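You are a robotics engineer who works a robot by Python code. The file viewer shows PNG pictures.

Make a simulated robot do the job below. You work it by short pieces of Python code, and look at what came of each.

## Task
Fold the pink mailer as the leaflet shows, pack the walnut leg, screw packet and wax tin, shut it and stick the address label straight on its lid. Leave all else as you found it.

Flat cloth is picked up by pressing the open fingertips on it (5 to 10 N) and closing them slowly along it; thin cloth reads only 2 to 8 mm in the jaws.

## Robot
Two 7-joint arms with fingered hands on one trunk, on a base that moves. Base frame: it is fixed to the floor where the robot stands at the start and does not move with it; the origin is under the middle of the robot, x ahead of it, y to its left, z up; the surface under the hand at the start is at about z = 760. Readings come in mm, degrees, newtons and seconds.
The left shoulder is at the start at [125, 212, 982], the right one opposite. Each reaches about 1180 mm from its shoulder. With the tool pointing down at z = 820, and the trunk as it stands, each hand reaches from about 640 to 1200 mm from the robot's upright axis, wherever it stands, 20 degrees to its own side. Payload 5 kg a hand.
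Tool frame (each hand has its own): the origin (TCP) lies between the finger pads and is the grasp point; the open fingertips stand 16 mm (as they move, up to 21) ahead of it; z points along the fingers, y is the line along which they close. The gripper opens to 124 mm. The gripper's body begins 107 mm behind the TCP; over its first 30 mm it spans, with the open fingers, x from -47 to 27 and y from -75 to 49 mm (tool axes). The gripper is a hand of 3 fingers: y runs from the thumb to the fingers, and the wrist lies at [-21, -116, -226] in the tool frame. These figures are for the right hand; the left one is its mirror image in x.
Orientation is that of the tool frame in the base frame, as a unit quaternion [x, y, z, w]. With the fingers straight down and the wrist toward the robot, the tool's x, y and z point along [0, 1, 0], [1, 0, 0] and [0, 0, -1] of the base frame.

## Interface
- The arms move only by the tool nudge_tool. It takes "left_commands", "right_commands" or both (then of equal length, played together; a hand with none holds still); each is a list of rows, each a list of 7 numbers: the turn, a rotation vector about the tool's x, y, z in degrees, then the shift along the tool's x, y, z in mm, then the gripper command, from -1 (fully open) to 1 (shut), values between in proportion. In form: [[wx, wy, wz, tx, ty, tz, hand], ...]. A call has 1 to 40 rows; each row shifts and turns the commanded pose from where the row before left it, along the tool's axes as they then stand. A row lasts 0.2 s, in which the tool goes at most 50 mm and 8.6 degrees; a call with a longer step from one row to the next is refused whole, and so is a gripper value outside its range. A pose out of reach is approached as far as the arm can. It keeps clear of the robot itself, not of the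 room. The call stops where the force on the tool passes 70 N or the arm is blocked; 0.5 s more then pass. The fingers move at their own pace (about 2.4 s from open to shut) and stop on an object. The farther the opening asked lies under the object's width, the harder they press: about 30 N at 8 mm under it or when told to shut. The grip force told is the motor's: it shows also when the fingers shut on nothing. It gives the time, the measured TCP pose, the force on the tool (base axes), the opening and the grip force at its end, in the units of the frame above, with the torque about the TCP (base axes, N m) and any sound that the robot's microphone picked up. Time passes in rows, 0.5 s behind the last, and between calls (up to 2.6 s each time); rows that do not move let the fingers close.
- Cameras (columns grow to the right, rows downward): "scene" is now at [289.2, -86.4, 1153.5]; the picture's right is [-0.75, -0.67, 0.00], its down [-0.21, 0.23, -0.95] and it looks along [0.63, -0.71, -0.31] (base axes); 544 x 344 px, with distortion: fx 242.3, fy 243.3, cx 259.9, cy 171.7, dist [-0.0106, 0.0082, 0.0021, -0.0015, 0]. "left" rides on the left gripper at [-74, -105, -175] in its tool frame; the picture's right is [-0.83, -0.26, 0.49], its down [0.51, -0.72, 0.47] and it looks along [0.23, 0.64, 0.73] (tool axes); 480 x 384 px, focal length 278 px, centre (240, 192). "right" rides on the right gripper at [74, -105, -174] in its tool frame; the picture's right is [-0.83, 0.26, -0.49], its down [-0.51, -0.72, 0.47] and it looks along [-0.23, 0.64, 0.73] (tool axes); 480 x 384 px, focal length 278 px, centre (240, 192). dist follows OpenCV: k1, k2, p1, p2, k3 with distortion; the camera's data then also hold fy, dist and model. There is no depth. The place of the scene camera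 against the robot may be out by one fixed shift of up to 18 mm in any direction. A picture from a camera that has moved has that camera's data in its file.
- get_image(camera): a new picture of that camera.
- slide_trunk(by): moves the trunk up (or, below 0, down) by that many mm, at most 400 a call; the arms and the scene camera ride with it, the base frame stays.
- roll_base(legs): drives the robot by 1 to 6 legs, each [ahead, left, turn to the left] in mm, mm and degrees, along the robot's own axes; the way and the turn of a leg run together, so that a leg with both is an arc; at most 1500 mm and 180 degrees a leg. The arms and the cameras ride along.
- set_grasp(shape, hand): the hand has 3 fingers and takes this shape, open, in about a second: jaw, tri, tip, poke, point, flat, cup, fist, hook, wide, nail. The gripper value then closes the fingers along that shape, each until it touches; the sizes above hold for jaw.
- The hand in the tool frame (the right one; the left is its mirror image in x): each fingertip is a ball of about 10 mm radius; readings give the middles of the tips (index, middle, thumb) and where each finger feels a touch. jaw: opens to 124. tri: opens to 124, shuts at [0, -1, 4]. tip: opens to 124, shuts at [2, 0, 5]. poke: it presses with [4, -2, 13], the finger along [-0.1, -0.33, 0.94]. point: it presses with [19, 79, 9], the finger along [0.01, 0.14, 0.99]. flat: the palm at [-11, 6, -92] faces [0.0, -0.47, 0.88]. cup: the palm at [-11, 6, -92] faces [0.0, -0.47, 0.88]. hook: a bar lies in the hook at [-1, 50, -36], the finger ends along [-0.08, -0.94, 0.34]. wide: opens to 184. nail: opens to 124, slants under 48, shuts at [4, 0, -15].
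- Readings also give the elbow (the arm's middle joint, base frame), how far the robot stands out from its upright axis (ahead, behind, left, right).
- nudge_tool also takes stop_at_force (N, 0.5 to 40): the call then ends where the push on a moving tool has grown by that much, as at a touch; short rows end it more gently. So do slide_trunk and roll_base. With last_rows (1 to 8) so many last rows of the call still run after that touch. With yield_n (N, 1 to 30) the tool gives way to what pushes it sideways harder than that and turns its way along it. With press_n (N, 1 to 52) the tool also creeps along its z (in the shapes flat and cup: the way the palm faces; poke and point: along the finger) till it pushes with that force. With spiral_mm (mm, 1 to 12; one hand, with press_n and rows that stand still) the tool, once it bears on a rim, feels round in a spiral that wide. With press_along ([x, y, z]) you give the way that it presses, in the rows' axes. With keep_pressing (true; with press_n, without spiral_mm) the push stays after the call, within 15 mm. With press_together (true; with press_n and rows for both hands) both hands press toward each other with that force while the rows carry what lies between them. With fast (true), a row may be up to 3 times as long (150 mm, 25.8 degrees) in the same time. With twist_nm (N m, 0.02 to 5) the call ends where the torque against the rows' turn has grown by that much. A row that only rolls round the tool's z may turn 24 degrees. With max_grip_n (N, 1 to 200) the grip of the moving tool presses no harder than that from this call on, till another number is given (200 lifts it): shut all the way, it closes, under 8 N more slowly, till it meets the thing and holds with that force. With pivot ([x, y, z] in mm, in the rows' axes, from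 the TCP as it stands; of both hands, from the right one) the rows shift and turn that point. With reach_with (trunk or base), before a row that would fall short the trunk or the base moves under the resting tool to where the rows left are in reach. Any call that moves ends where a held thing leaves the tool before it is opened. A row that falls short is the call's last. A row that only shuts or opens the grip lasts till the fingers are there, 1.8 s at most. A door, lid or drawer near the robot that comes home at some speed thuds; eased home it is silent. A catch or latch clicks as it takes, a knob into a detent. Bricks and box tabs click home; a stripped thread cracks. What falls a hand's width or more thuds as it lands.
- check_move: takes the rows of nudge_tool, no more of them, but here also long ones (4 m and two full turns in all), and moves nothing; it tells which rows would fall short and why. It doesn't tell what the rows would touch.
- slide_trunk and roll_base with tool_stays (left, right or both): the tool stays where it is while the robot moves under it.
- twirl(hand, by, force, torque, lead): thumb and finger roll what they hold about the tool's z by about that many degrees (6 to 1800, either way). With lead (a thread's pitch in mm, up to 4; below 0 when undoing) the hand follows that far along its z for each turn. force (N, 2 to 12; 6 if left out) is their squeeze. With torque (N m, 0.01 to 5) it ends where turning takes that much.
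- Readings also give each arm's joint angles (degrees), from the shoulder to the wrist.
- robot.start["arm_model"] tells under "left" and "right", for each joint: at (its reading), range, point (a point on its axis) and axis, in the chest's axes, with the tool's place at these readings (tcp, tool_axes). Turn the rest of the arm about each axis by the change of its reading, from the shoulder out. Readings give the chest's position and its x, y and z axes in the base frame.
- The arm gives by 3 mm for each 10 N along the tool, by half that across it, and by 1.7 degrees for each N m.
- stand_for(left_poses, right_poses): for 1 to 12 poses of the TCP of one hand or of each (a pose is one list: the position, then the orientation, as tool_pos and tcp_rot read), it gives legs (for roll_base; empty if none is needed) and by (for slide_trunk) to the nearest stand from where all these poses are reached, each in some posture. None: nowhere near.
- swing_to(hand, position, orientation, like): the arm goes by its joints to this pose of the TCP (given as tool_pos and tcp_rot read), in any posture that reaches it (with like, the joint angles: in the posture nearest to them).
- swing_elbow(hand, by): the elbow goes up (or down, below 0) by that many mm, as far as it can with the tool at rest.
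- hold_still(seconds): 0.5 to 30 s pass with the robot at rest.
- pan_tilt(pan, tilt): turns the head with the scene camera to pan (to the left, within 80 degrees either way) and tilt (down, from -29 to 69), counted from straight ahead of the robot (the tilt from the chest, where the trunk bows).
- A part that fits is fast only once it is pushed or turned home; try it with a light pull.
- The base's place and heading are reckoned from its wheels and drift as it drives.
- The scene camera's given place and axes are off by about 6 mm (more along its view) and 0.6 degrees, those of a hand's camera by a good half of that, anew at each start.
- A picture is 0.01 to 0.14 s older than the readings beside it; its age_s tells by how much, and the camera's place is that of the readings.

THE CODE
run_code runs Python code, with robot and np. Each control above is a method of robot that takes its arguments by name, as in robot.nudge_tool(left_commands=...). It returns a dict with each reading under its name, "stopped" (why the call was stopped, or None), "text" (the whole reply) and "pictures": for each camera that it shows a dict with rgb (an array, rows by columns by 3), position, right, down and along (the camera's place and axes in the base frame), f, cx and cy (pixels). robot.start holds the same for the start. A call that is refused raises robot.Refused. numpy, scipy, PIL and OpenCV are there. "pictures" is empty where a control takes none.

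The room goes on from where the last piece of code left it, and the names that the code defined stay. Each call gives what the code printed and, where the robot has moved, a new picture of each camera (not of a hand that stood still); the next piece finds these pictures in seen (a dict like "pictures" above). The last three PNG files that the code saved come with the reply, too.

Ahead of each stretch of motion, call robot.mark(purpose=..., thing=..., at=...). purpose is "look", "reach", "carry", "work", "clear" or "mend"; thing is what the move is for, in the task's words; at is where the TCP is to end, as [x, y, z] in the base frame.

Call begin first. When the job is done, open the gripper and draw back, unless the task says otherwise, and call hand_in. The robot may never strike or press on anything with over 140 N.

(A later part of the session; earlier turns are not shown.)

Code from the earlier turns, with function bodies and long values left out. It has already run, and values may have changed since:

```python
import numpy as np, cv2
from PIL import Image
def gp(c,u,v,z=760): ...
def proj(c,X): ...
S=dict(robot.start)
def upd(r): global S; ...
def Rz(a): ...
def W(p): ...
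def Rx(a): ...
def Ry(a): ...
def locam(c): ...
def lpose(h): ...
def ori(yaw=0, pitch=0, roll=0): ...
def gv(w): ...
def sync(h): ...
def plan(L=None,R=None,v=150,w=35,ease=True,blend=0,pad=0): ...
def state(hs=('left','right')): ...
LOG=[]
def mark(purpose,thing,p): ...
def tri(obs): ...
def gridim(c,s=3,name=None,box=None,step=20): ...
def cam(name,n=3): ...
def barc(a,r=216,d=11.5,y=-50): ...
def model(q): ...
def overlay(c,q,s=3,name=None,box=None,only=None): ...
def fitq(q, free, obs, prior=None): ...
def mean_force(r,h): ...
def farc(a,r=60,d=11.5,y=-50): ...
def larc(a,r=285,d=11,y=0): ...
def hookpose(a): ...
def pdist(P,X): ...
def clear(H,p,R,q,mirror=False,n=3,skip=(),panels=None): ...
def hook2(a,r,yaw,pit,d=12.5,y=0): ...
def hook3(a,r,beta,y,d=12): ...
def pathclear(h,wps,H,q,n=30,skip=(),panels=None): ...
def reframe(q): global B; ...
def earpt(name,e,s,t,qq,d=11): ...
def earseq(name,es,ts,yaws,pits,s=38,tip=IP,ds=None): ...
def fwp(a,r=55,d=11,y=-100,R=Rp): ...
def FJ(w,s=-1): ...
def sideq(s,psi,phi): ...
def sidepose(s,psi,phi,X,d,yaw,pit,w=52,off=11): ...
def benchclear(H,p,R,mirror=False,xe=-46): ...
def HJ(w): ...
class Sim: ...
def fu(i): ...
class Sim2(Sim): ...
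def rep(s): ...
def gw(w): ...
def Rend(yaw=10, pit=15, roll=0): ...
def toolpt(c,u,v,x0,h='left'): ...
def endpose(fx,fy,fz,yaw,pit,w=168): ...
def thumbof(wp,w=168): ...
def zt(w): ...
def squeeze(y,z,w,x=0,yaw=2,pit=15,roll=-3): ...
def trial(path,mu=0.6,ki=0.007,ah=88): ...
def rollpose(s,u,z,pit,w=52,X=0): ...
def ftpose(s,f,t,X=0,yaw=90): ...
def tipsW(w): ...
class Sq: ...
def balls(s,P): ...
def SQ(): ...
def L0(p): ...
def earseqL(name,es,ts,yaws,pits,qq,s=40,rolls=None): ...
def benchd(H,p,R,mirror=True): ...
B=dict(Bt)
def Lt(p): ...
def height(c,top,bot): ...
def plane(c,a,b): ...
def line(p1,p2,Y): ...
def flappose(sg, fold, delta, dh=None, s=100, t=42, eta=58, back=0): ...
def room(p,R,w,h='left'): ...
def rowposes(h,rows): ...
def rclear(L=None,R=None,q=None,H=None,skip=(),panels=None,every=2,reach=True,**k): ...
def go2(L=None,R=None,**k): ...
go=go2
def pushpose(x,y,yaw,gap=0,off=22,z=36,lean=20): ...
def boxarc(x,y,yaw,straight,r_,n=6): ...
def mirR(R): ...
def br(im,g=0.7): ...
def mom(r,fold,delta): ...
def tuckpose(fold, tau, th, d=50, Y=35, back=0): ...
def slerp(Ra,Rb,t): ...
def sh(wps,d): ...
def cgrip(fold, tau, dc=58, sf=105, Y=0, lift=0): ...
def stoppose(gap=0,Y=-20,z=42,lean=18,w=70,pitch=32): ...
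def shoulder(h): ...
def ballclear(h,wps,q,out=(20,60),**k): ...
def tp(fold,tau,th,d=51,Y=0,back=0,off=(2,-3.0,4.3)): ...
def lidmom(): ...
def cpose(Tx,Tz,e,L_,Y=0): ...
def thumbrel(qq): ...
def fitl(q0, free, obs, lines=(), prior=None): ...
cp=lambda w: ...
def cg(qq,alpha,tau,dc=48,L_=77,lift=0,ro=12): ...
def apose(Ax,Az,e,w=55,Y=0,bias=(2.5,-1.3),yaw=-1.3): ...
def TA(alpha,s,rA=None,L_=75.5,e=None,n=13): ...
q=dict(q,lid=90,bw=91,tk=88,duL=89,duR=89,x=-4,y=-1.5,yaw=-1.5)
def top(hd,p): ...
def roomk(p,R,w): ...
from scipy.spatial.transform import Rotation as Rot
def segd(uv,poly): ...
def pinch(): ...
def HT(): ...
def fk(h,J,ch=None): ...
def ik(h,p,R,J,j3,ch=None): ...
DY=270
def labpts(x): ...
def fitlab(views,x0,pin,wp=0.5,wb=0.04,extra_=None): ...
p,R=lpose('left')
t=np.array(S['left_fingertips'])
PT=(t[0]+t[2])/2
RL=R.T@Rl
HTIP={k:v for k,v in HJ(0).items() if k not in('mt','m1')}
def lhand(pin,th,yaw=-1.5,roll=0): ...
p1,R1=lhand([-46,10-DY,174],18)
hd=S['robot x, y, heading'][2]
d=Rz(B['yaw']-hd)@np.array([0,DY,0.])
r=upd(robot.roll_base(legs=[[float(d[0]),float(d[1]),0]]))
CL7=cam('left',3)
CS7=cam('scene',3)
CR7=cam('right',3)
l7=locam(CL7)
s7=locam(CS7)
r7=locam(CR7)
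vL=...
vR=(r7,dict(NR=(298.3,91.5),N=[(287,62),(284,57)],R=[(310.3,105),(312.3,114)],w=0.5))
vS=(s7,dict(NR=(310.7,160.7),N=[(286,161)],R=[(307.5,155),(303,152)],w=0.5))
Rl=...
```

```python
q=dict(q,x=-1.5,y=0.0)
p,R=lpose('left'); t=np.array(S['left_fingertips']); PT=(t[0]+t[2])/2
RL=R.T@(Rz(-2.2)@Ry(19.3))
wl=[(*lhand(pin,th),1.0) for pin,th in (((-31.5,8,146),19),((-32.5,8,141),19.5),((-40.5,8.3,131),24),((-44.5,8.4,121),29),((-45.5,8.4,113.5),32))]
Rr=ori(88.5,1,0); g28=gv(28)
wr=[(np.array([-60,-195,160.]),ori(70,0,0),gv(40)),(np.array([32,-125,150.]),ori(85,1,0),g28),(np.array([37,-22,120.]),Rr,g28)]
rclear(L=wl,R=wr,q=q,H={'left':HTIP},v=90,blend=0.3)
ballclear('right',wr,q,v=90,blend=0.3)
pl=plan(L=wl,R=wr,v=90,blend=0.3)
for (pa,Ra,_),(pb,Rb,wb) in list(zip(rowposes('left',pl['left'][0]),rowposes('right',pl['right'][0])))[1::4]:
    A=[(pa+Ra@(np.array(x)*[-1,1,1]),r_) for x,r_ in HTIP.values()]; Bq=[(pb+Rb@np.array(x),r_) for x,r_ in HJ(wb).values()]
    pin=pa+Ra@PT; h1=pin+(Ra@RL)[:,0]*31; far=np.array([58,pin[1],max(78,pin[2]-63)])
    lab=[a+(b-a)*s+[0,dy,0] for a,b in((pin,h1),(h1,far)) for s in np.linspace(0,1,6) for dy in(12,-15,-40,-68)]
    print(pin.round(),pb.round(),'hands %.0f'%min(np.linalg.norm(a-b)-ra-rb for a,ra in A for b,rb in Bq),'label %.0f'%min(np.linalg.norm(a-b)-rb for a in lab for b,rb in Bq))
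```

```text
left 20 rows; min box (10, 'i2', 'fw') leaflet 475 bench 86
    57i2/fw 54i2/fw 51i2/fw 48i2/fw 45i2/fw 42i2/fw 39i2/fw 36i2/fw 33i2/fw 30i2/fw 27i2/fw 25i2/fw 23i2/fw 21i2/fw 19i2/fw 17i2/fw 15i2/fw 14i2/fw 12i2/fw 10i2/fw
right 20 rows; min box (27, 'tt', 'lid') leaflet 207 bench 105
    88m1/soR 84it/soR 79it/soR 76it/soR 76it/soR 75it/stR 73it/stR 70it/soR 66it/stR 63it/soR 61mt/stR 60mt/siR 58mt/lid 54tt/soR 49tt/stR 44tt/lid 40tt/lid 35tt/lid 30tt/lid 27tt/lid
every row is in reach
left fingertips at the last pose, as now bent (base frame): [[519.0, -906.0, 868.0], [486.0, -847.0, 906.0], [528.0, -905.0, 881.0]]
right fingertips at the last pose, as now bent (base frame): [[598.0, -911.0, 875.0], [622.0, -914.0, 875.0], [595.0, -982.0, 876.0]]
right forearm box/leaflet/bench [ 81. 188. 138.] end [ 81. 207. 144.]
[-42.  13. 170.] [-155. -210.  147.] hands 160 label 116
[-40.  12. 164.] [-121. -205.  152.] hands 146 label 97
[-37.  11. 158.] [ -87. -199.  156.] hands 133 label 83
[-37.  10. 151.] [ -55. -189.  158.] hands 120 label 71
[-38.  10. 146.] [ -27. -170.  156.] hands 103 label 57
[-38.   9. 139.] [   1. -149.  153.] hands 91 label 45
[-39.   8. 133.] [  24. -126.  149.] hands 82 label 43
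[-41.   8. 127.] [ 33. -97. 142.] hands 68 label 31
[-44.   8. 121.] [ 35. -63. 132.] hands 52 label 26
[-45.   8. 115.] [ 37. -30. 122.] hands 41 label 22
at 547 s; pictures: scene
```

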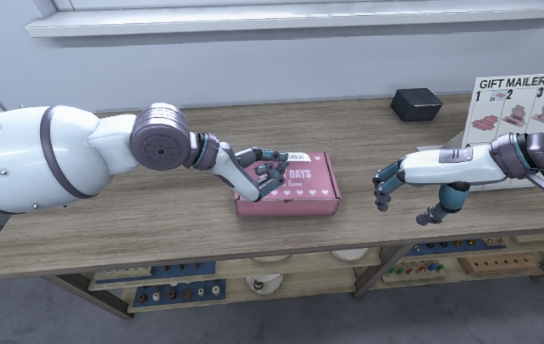

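```python
mark('carry','address label',wl[0][0])
r=go(L=wl[:1],R=[wr[0],(np.array([32,-140,145.]),ori(85,1,0),g28)],v=130,blend=0.25)
print(pinch(),S['left_fingertips'])
CL8=cam('left',3); CS8=cam('scene',3); CR8=cam('right',3)
def target(dx=0):
    return (np.array([[-60,40,0],[60,40,0],[60,-40,0],[-60,-40,0.]])@Rz(-1.5).T+[-1.5,-21,77.3])
def show(c,name,s,box,extra_=()):
    im=gridim(c,s,None,box,step=10); lc=locam(c)
    for Pq,col in [(target(),(0,255,0))]+list(extra_):
        for i in range(len(Pq)):
            uv=(proj(lc,np.linspace(Pq[i],Pq[(i+1)%len(Pq)],8))-box[:2]+.5)*s
            cv2.polylines(im,[(uv*16).astype(np.int32)],False,col,1,cv2.LINE_AA,4)
    Image.fromarray(im).save(name)
show(CL8,'a.png',6,(215,150,415,300)); show(CS8,'b.png',9,(230,130,360,220)); show(CR8,'c.png',3,(60,0,420,300))
```

```text
left err [-1.2  0.2  0. ] ang 0.4
right err [-3.1 -1.  -1.1] ang 0.4
t 549.4 stopped None
left: p=[-36.7, 9.5, 146.6] z=[0.56, -0.82, -0.14] y=[-0.57, -0.25, -0.78] F=[0.3, 0.0, 1.0] w=3.0 gf=15.6
   tips=[[-35.2, 7.7, 138.4], [-81.9, 61.4, 166.2], [-29.4, 10.3, 152.3]] J=[98, 51, -82, 126, 81, -36, -143] el=[-250.0, 628.0, 297.0]
right: p=[28.9, -141.0, 143.9] z=[-0.0, 0.02, -1.0] y=[0.09, 1.0, 0.02] F=[-0.4, -0.2, -0.8] w=26.0 gf=0.1
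   tips=[[23.2, -119.3, 139.4], [46.1, -119.3, 139.2], [27.1, -161.0, 140.6]] J=[90, 54, -55, 102, 102, -76, -46] el=[-320.0, -507.0, 281.0]
  >> left_touch: [[-4.8, -0.8, 2.6], -, [-2.3, -1.2, 3.0]]
  >> left joints allow a turn about the tool's z of: [160.0, -250.0]
  >> right joints allow a turn about the tool's z of: [190.0, -140.0]
[-32.3070039    8.9879385  145.35448225] [[-4.9, 6.1, 3.5], [12.4, -2.8, -70.4], [-1.3, -8.8, 2.6]]
at 549 s; pictures: scene, right, left, a.png, b.png, c.png
```

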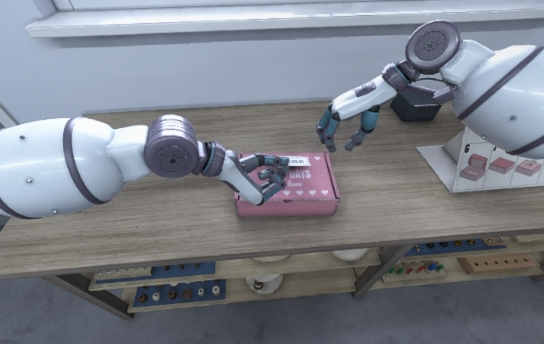

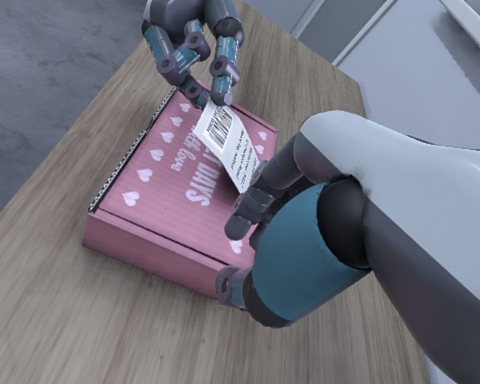

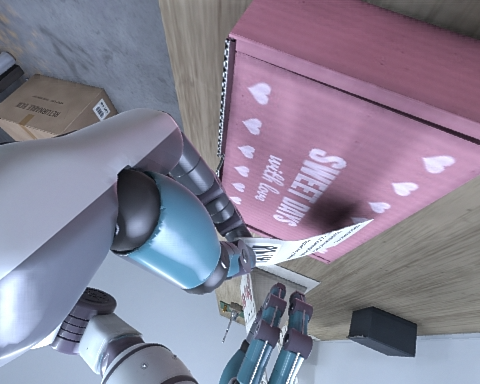

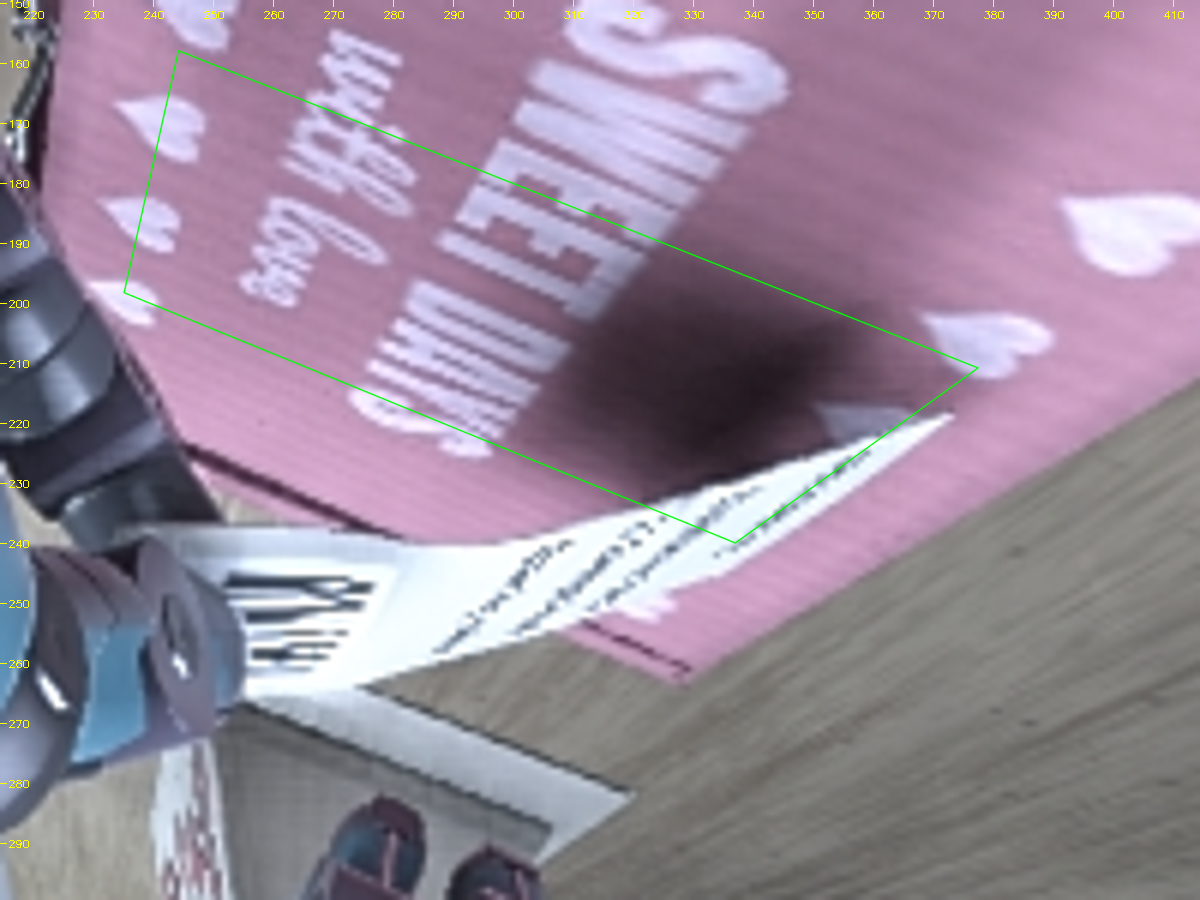

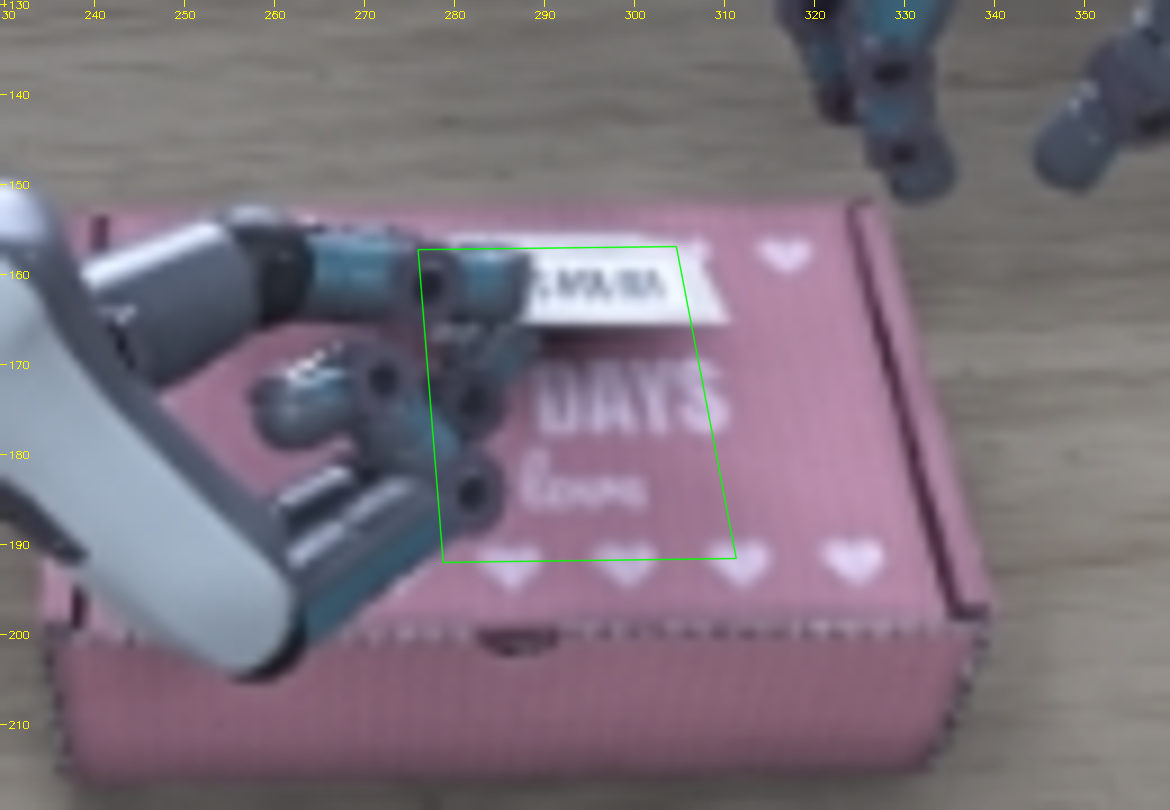

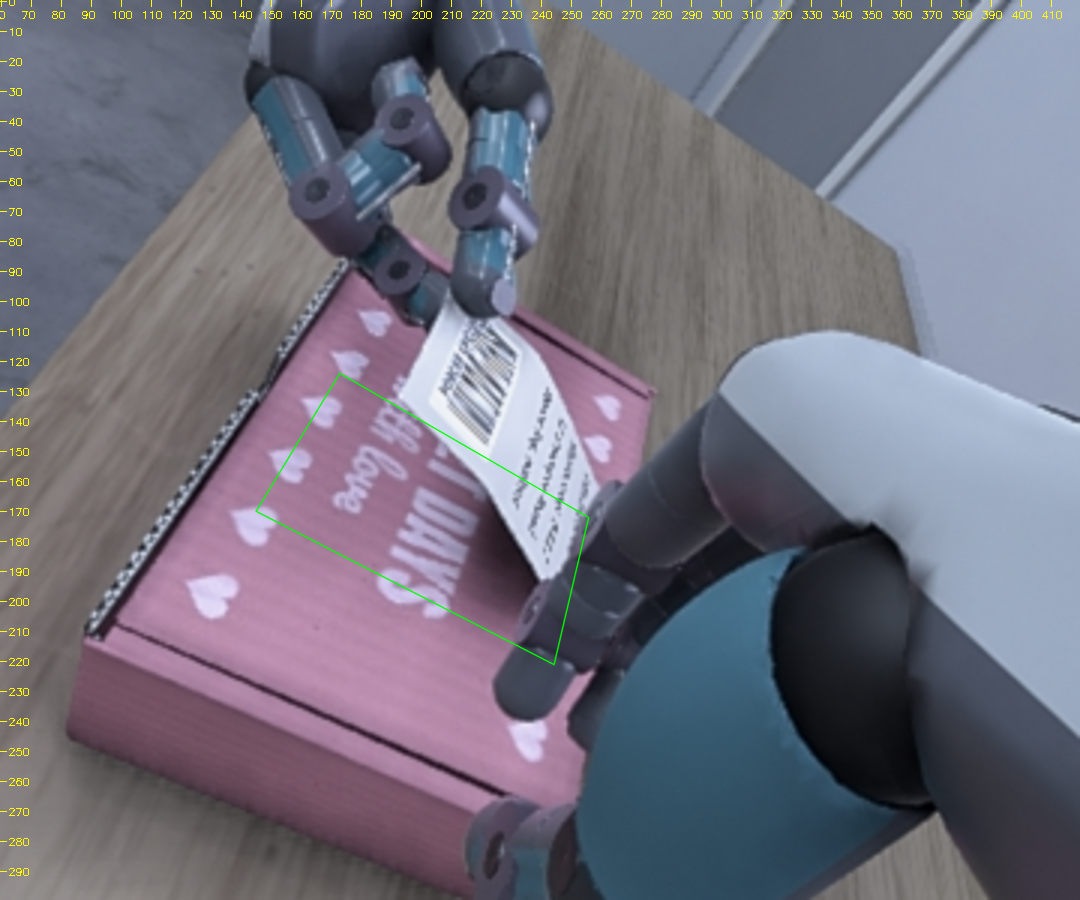

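```python
l8=locam(CL8); s8=locam(CS8); r8=locam(CR8)
vL=(l8,dict(FL=(373.5,218.5),FR=(335,245),L=[(250,237),(288,240.3),(318,234.7),(346,226.5)],R=[(256,265.5),(267,265.3),(289,260),(312,253)]))
vR=(r8,dict(NR=(192.5,133),N=[(207,104)],R=[(215,155),(228,175),(238.5,192.5)],L=[(231,107),(240,119),(250,140),(259,161)]))
vS=(s8,dict(NR=(310.7,165.5),N=[(289,165.8)],R=[(307.5,159.5)],w=0.7))
for views in ([vL],[vR],[vL,vS,vR]):
    x8,f=fitlab(views,np.r_[9,9,0,20,0,pinch(),15,5],pinch(),wp=0.3)
    print(x8.round(1),f.round(1)); Lf,Rg,Rl=labpts(x8); print(Lf.round(1).tolist(),Rg.round(1).tolist(),sep='\n')
for uv in ((130.5,198),(144.5,175),(156.5,154.5),(167,136.5),(176,121),(184.5,107),(236,246),(259,149),(262,135.5)): print('heart',gp(r8,*uv,77).round(1))
```

```text
[ 11.2  10.    0.4  15.4  -0.5 -34.    9.5 143.   20.3   4.8] [ 0.1 -0.8 -0.3  0.9 -0.5 -0.6  0.4 -0.1  0.9  0.1  0.  -0.4 -0.5  0.1
 -0.7  0.4  0.2  0.8  0.2]
[[-44.7, 19.6, 146.0], [-6.2, 19.3, 135.4], [26.3, 19.1, 112.0], [56.8, 19.0, 86.1]]
[[-45.5, -60.4, 145.5], [-6.9, -60.7, 134.9], [25.6, -60.9, 111.6], [56.0, -61.0, 85.6]]
[ 7.80e+00  1.20e+01 -1.20e+00  2.10e+01 -1.80e+00 -3.10e+01  1.03e+01
  1.47e+02  1.57e+01 -1.00e-01] [-0.1 -0.2  0.1 -0.8  0.6  0.2  0.1  0.  -0.5 -0.   0.4  0.4  0.5 -0.2
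  0.6  0.6 -0. ]
[[-37.9, 22.6, 149.5], [-0.6, 21.2, 135.2], [31.4, 19.7, 111.3], [63.5, 18.2, 87.5]]
[[-40.1, -57.3, 151.6], [-2.8, -58.7, 137.3], [29.3, -60.2, 113.4], [61.4, -61.7, 89.6]]
[  8.6  13.6  -0.8  20.7  -2.4 -31.9  11.  145.5  15.3   6.7] [ 4.6 -2.7  0.6  0.4 -1.6 -0.5 -0.1 -0.9 -0.3 -0.9 -1.  -1.3  1.3 -0.2
  0.1 -1.7 -2.4 -2.1 -2.  -1.2 -0.3 -0.8 -0.1 -0.6 -0.8 -2.7  0.1  0.6
  0.  -0.1  0.9  0.6  0.3]
[[-39.4, 25.0, 148.2], [-2.1, 23.3, 134.1], [30.3, 21.6, 110.6], [59.6, 19.9, 83.4]]
[[-42.5, -54.9, 150.0], [-5.1, -56.6, 135.8], [27.2, -58.3, 112.3], [56.6, -60.0, 85.2]]
heart [-61.3 -95.9  77. ]
heart [-60.3 -65.2  77. ]
heart [-59.7 -33.9  77. ]
heart [-59.1  -2.4  77. ]
heart [-58.5  28.1  77. ]
heart [-57.6  59.5  77. ]
heart [ 54.3 -96.3  77. ]
heart [57.9 62.3 77. ]
heart [58.3 93.3 77. ]
at 549 s; pictures: none, as the robot has not moved
```

```python
wl=[(*lhand(pin,th),1.0) for pin,th in (((-33,6.5,137.5),19.5),((-39.5,6.7,128),24),((-43,6.8,120),28),((-43.8,6.8,113.5),32))]
wr=[(np.array([38,-70,132.]),Rr,g28),(np.array([38,-22,114.]),Rr,g28)]
mark('carry','address label',wl[-1][0])
r=go(L=wl,R=wr,v=65,blend=0.08)
print(pinch(),S['left_fingertips'])
CL9=cam('left',3); CS9=cam('scene',3); CR9=cam('right',3)
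show(CL9,'a.png',6,(215,150,415,300)); show(CS9,'b.png',9,(230,130,360,220)); show(CR9,'c.png',4,(40,60,340,330))
```

```text
left err [-1.7 -1.2 -0.3] ang 0.1
right err [-1.6 -1.7 -0.9] ang 0.3
t 552.1 stopped None
left: p=[-49.2, 6.9, 114.6] z=[0.51, -0.82, -0.27] y=[-0.73, -0.25, -0.63] F=[0.6, -0.2, 0.2] w=3.2 gf=14.7
   tips=[[-49.7, 5.1, 106.2], [-88.8, 58.6, 144.2], [-40.9, 7.7, 118.5]] J=[97, 49, -83, 122, 94, -39, -145] el=[-245.0, 622.0, 286.0]
right: p=[36.4, -23.7, 113.1] z=[-0.0, 0.02, -1.0] y=[0.02, 1.0, 0.02] F=[-0.0, 0.8, 0.3] w=26.2 gf=0.0
   tips=[[28.7, -0.4, 108.9], [52.5, -0.2, 108.1], [35.7, -49.7, 108.0]] J=[91, 43, -59, 101, 95, -74, -41] el=[-261.0, -446.0, 250.0]
  >> left_touch: [[-3.7, -1.0, 4.0], -, [-3.1, -0.9, 4.0]]
  >> left joints allow a turn about the tool's z of: [170.0, -230.0]
  >> right joints allow a turn about the tool's z of: [190.0, -150.0]
[-45.27508879   6.38285672 112.39247918] [[-4.9, 6.1, 3.5], [12.4, -2.8, -70.4], [-1.3, -8.8, 2.6]]
at 552 s; pictures: scene, right, left, a.png, b.png, c.png
```

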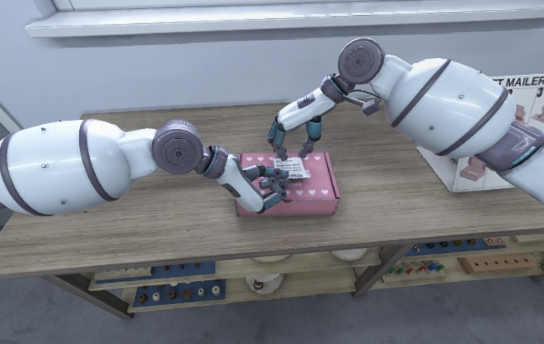

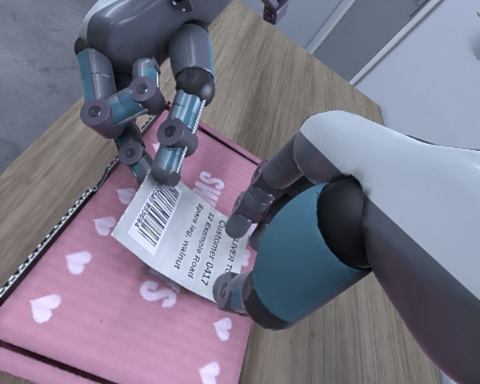

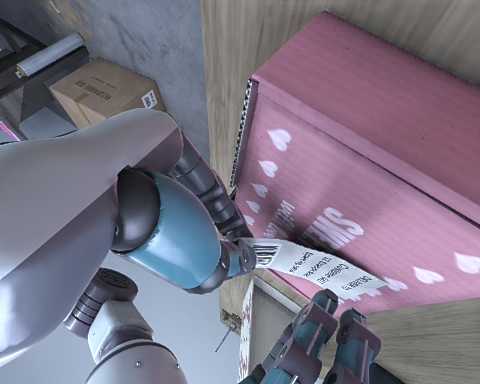

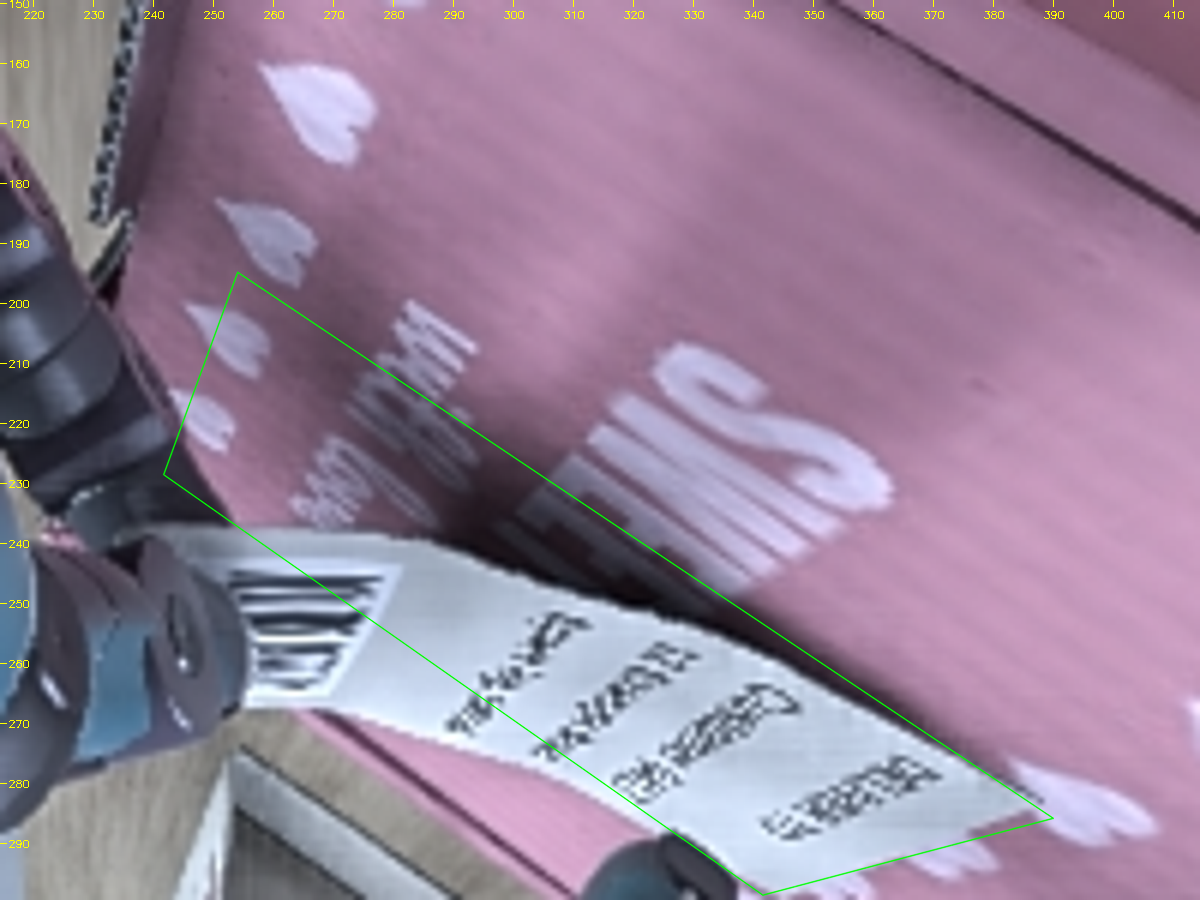

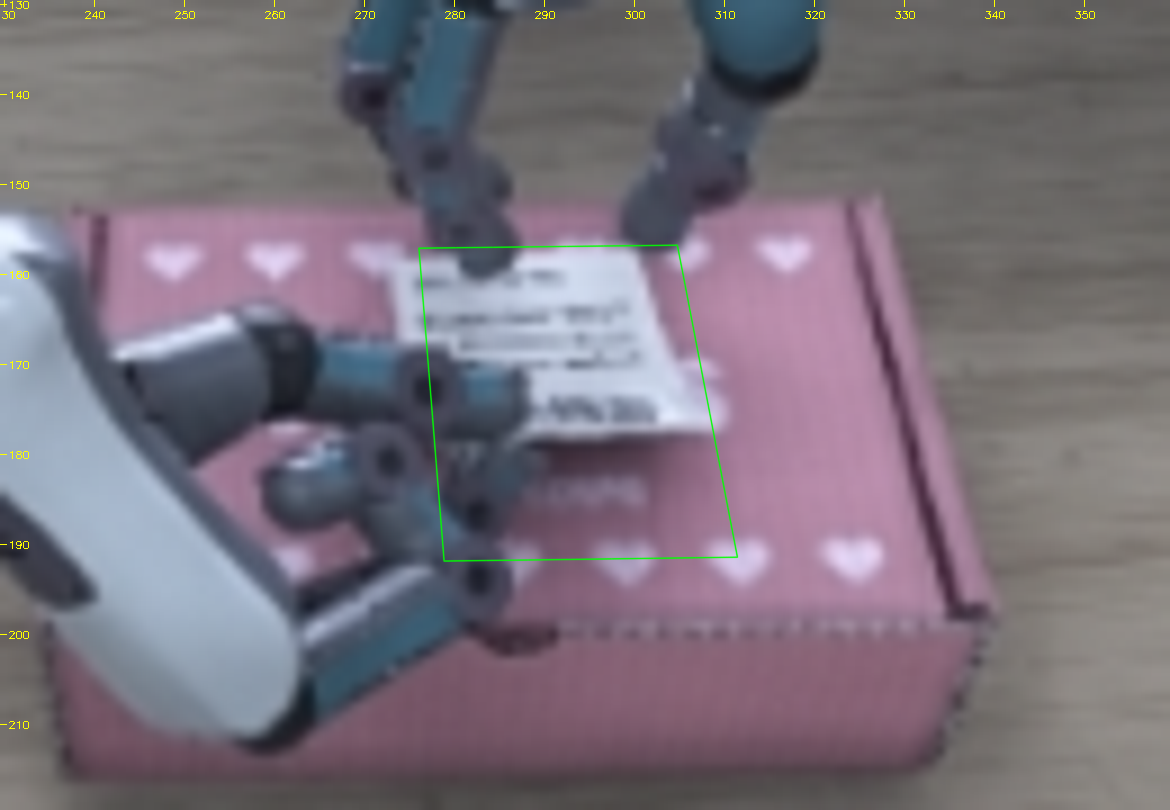

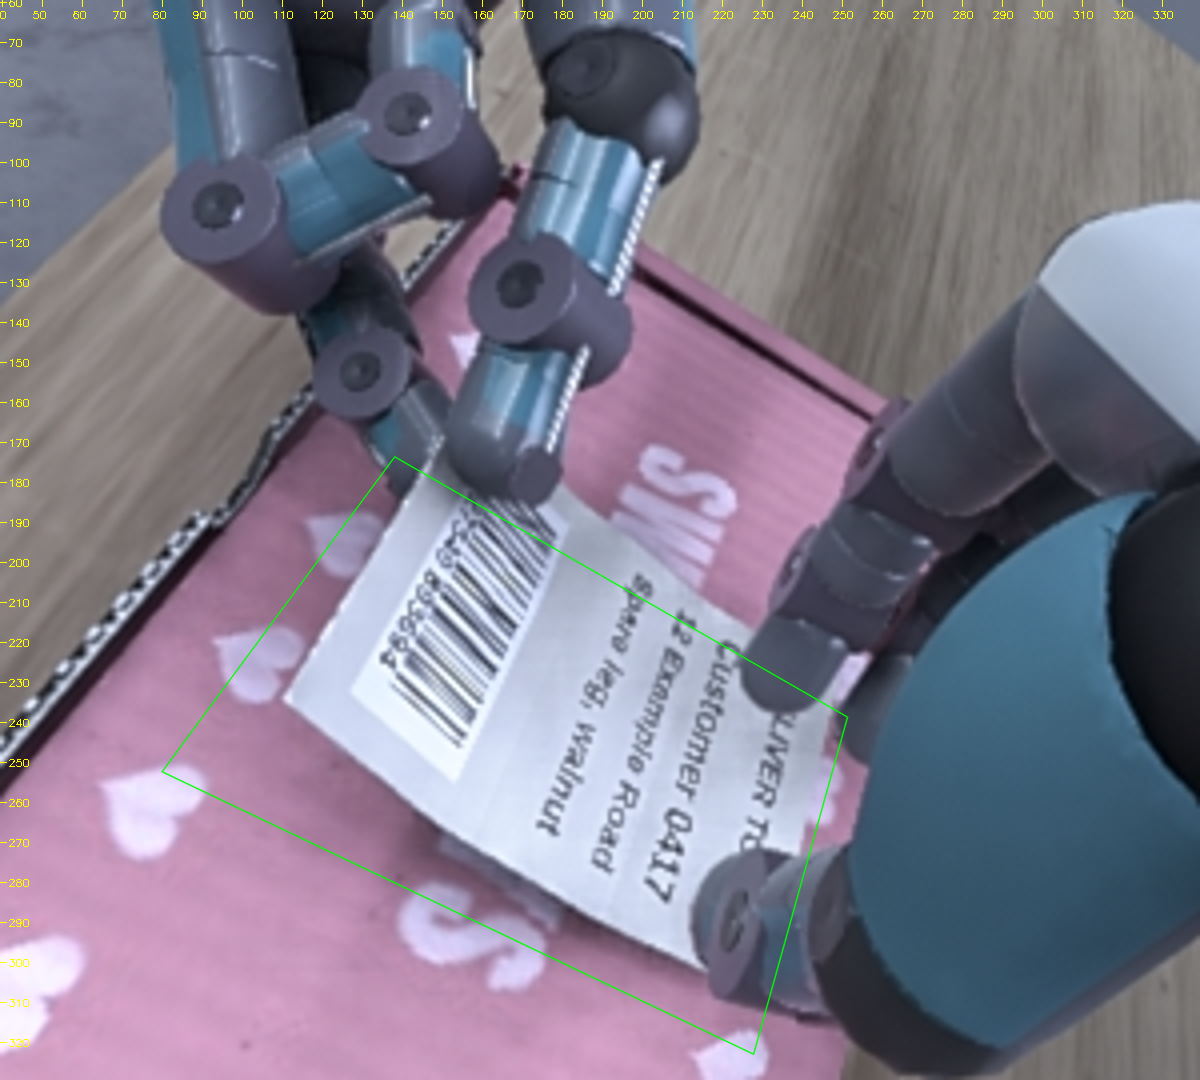

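```python
l9=locam(CL9); s9=locam(CS9); r9=locam(CR9)
show(CL9,'a.png',10,(320,250,440,320)); gridim(CS9,16,'b.png',box=(255,145,330,195),step=5); gridim(CR9,7,'c.png',box=(170,210,280,384),step=10)
for z in (77.5,):
    print('L FL',gp(l9,387.3,284.3,z).round(1),'FR',gp(l9,341.5,298.5,z).round(1),'hearts',[gp(l9,*uv,z).round(1).tolist() for uv in((396,283),(427,275),(468,263),(268,168),(260,189),(253,206))])
    print('S FL',gp(s9,273,158,z).round(1),'FR',gp(s9,300.5,157.5,z).round(1),'hearts',[gp(s9,*uv,z).round(1).tolist() for uv in((248.7,158.5),(260,158.3),(316.7,157.5),(324.3,191.3),(299,192))])
    print('R far',gp(r9,245.5,243,z).round(1),gp(r9,239.5,270,z).round(1),'right edge',gp(r9,214,301,z+1.5).round(1),'hearts',[gp(r9,*uv,z).round(1).tolist() for uv in((223,327),(209,371),(77,261),(104,225),(45,307))])
vL=(l9,dict(FL=(387.3,284.3),FR=(341.5,298.5),L=[(250,237),(286,239.3),(310,248),(332,254),(360,268)],R=[(256,267.5),(268,267.5),(290,274.3),(305,278),(325,289)]))
vR=(r9,dict(NR=(110.5,234),N=[(146,177.5)],R=[(149,264),(181,284.5),(214,301)],L=[(180,180),(205,201),(225,217)],F=[(245.5,243),(239.5,270)]))
for views in ([vL],[vR],[vL,vR]):
    x9,f=fitlab(views,np.r_[9,9,0,30,0,pinch(),-5,-15],pinch(),wp=0.3,extra_=lambda Lf,Rg:[(Lf[-1,2]-78)*0.7,(Rg[-1,2]-78)*0.7])
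    print(x9.round(1),f.round(1)); Lf,Rg,Rl=labpts(x9); print(Lf.round(1).tolist(),Rg.round(1).tolist(),sep='\n')
```

```text
L FL [57.5 17.5 77.5] FR [ 57.1 -61.8  77.5] hearts [[58.6, 26.5, 77.5], [59.6, 56.6, 77.5], [59.9, 86.7, 77.5], [-56.5, 64.1, 77.5], [-57.2, 34.2, 77.5], [-58.3, 2.5, 77.5]]
S FL [55.9 26.  77.5] FR [ 54.6 -50.3  77.5] hearts [[56.9, 93.2, 77.5], [56.3, 62.0, 77.5], [52.7, -95.2, 77.5], [-63.9, -91.1, 77.5], [-63.3, -28.7, 77.5]]
R far [54.7  9.8 77.5] [ 55.7 -17.9  77.5] right edge [ 40.5 -52.2  79. ] hearts [[54.3, -66.8, 77.5], [52.5, -96.9, 77.5], [-60.9, -65.3, 77.5], [-59.7, -34.7, 77.5], [-61.0, -96.3, 77.5]]
[ 9.300e+00  1.110e+01 -9.000e-01  3.180e+01  1.000e-01 -4.660e+01
  7.300e+00  1.105e+02 -1.230e+01 -1.460e+01] [ 0.3 -0.9  0.1  1.  -0.6 -1.3  0.4  0.1 -0.1  1.5  0.2  0.5 -0.2 -0.7
 -0.4  0.3 -0.6  0.1  0.4 -0.5 -0.6 -0.5  0.3]
[[-54.6, 18.4, 115.3], [-20.6, 18.3, 94.2], [17.1, 18.4, 80.8], [56.9, 18.6, 77.3]]
[[-54.1, -61.6, 116.4], [-20.1, -61.7, 95.3], [17.6, -61.6, 81.9], [57.5, -61.4, 78.4]]
[  8.1  15.8  -2.5  38.3   2.4 -46.2   9.3 110.7 -15.1 -24.8] [ 1.2 -0.3 -1.9 -1.6 -1.4  0.4  1.8 -1.   1.3  0.3  1.2 -0.3  0.9 -0.5
 -0.2  1.4 -0.6 -1.  -1.6 -0. ]
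[[-53.4, 24.9, 115.3], [-22.1, 25.9, 90.5], [14.6, 27.3, 74.7], [54.6, 29.5, 75.7]]
[[-49.3, -55.0, 117.5], [-17.9, -54.0, 92.7], [18.8, -52.5, 76.9], [58.8, -50.4, 78.0]]
[ 11.5  14.   -1.6  43.8   1.7 -44.2   8.7 115.2 -27.3 -10.2] [ 1.1 -2.9  1.8  1.5 -3.9  1.2  2.   0.8  0.9  0.4  0.8  0.2 -1.2 -1.
 -0.5 -1.7 -2.7 -4.2 -2.  -1.6  2.1  1.7  3.3  0.7  1.   0.3  0.7  0.8
  0.5  1.  -1.1 -0.4  1.   1.8]
[[-53.0, 22.5, 123.0], [-24.2, 23.2, 95.3], [14.1, 24.5, 83.9], [53.9, 25.9, 79.4]]
[[-50.1, -57.4, 124.1], [-21.3, -56.7, 96.4], [17.1, -55.5, 85.0], [56.8, -54.1, 80.5]]
at 552 s; pictures: a.png, b.png, c.png
```

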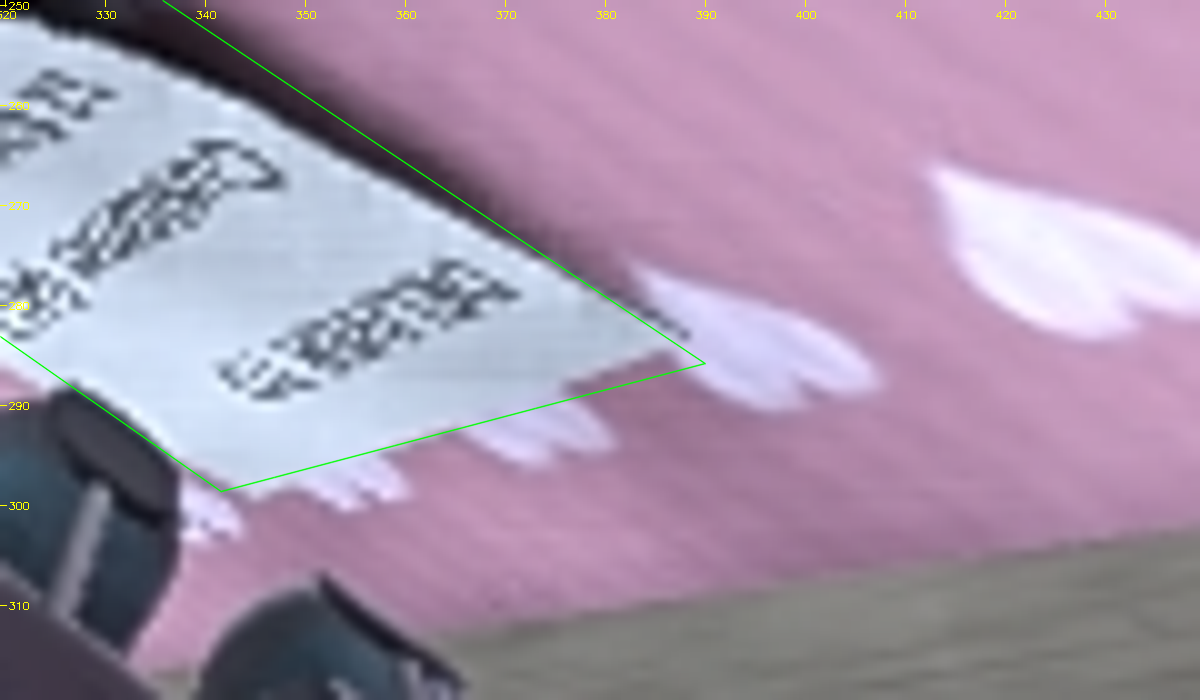

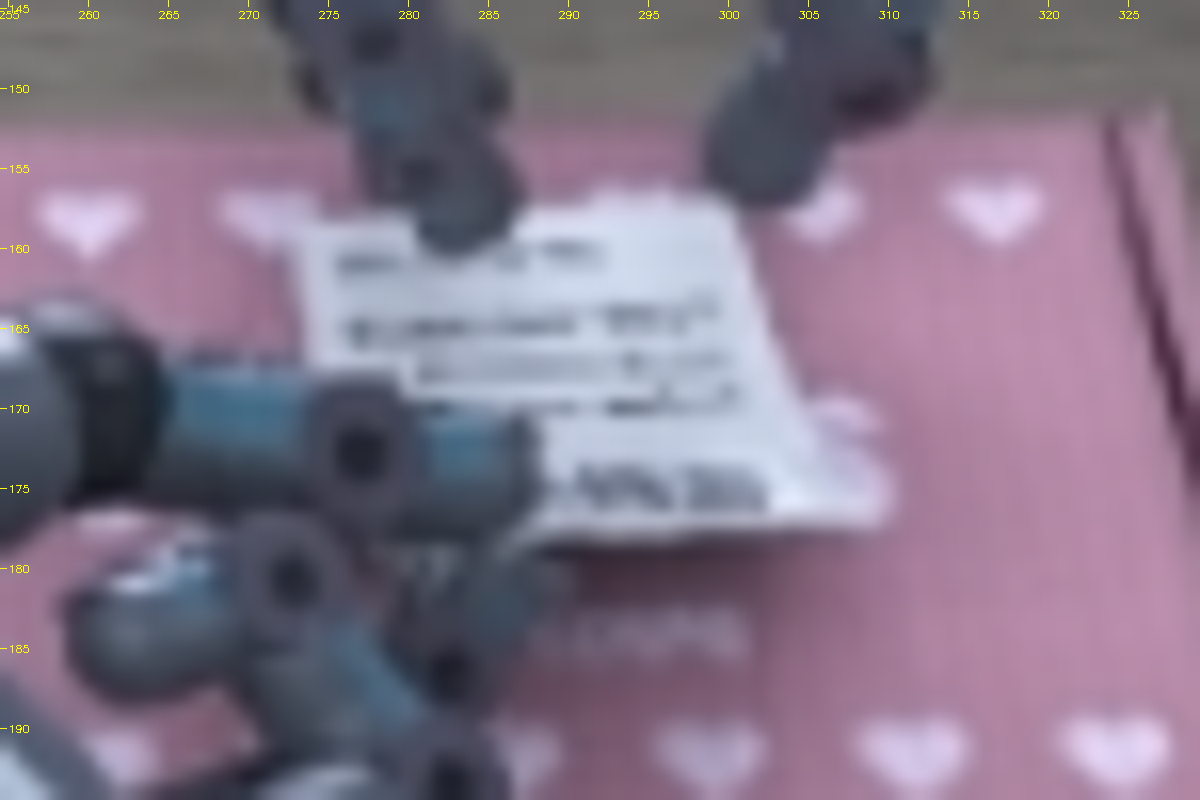

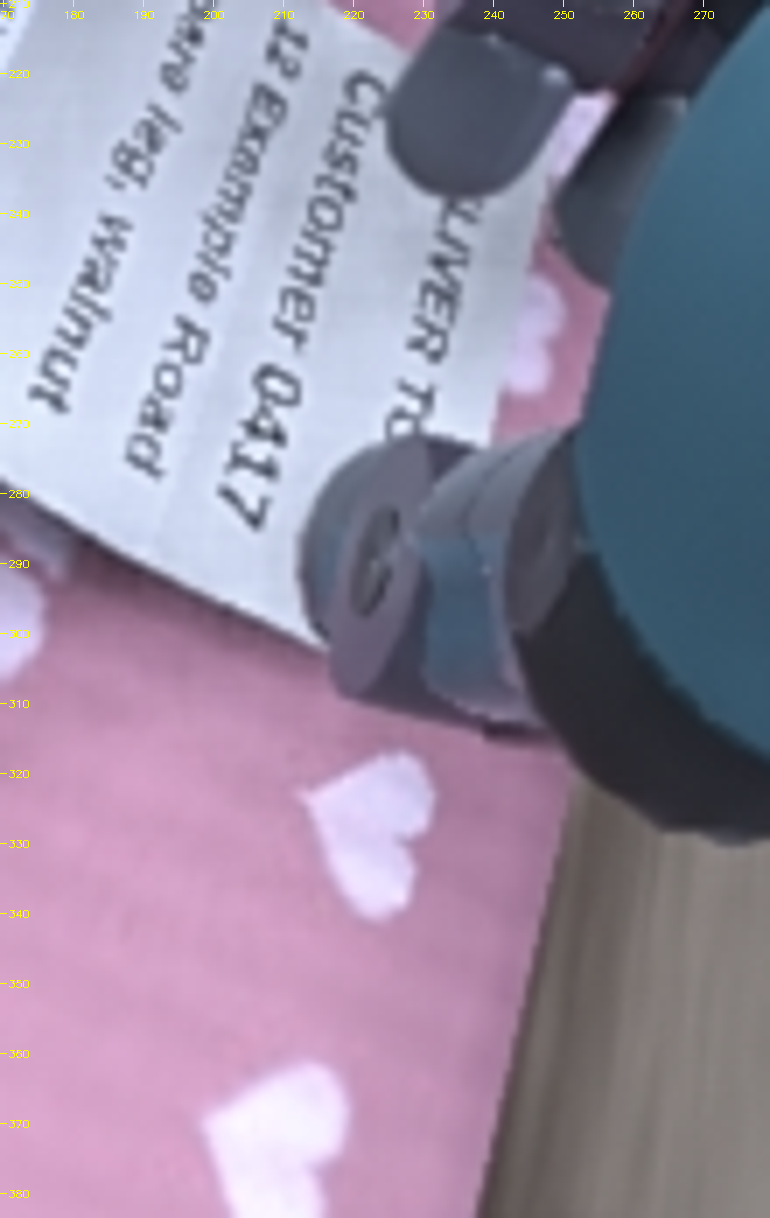

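```python
def lidortho(c,name,z=77.5,yaw=-1.5,o=(-1,-1),s=5,xr=(-90,90),yr=(-125,125),ret=False):
    xs=np.arange(xr[1],xr[0],-1/s); ys=np.arange(yr[1],yr[0],-1/s)
    Y,X=np.meshgrid(ys,xs); P=np.c_[X.ravel(),Y.ravel(),np.zeros(X.size)]@Rz(yaw).T+[o[0],o[1],z]
    P[:,2]+=X.ravel()*0.012
    uv=proj(locam(c),P).reshape(X.shape+(2,)).astype(np.float32)
    im=cv2.remap(c['rgb'],uv[...,0],uv[...,1],cv2.INTER_CUBIC)
    for x in range(-80,81,20):
        v=int((xr[1]-x)*s); cv2.line(im,(0,v),(im.shape[1],v),(0,255,0) if x%60==0 else (120,200,120),1); cv2.putText(im,str(x),(2,v-2),0,0.45,(255,255,0),1)
    for y in range(-120,121,20):
        u=int((yr[1]-y)*s); cv2.line(im,(u,0),(u,im.shape[0]),(120,200,120),1); cv2.putText(im,str(y),(u+2,12),0,0.45,(255,255,0),1)
    if name: Image.fromarray(im).save(name)
    return im
lidortho(CR9,'a.png'); lidortho(CL9,'b.png'); lidortho(CS9,'c.png')
```

```text
at 552 s; pictures: a.png, b.png, c.png
```

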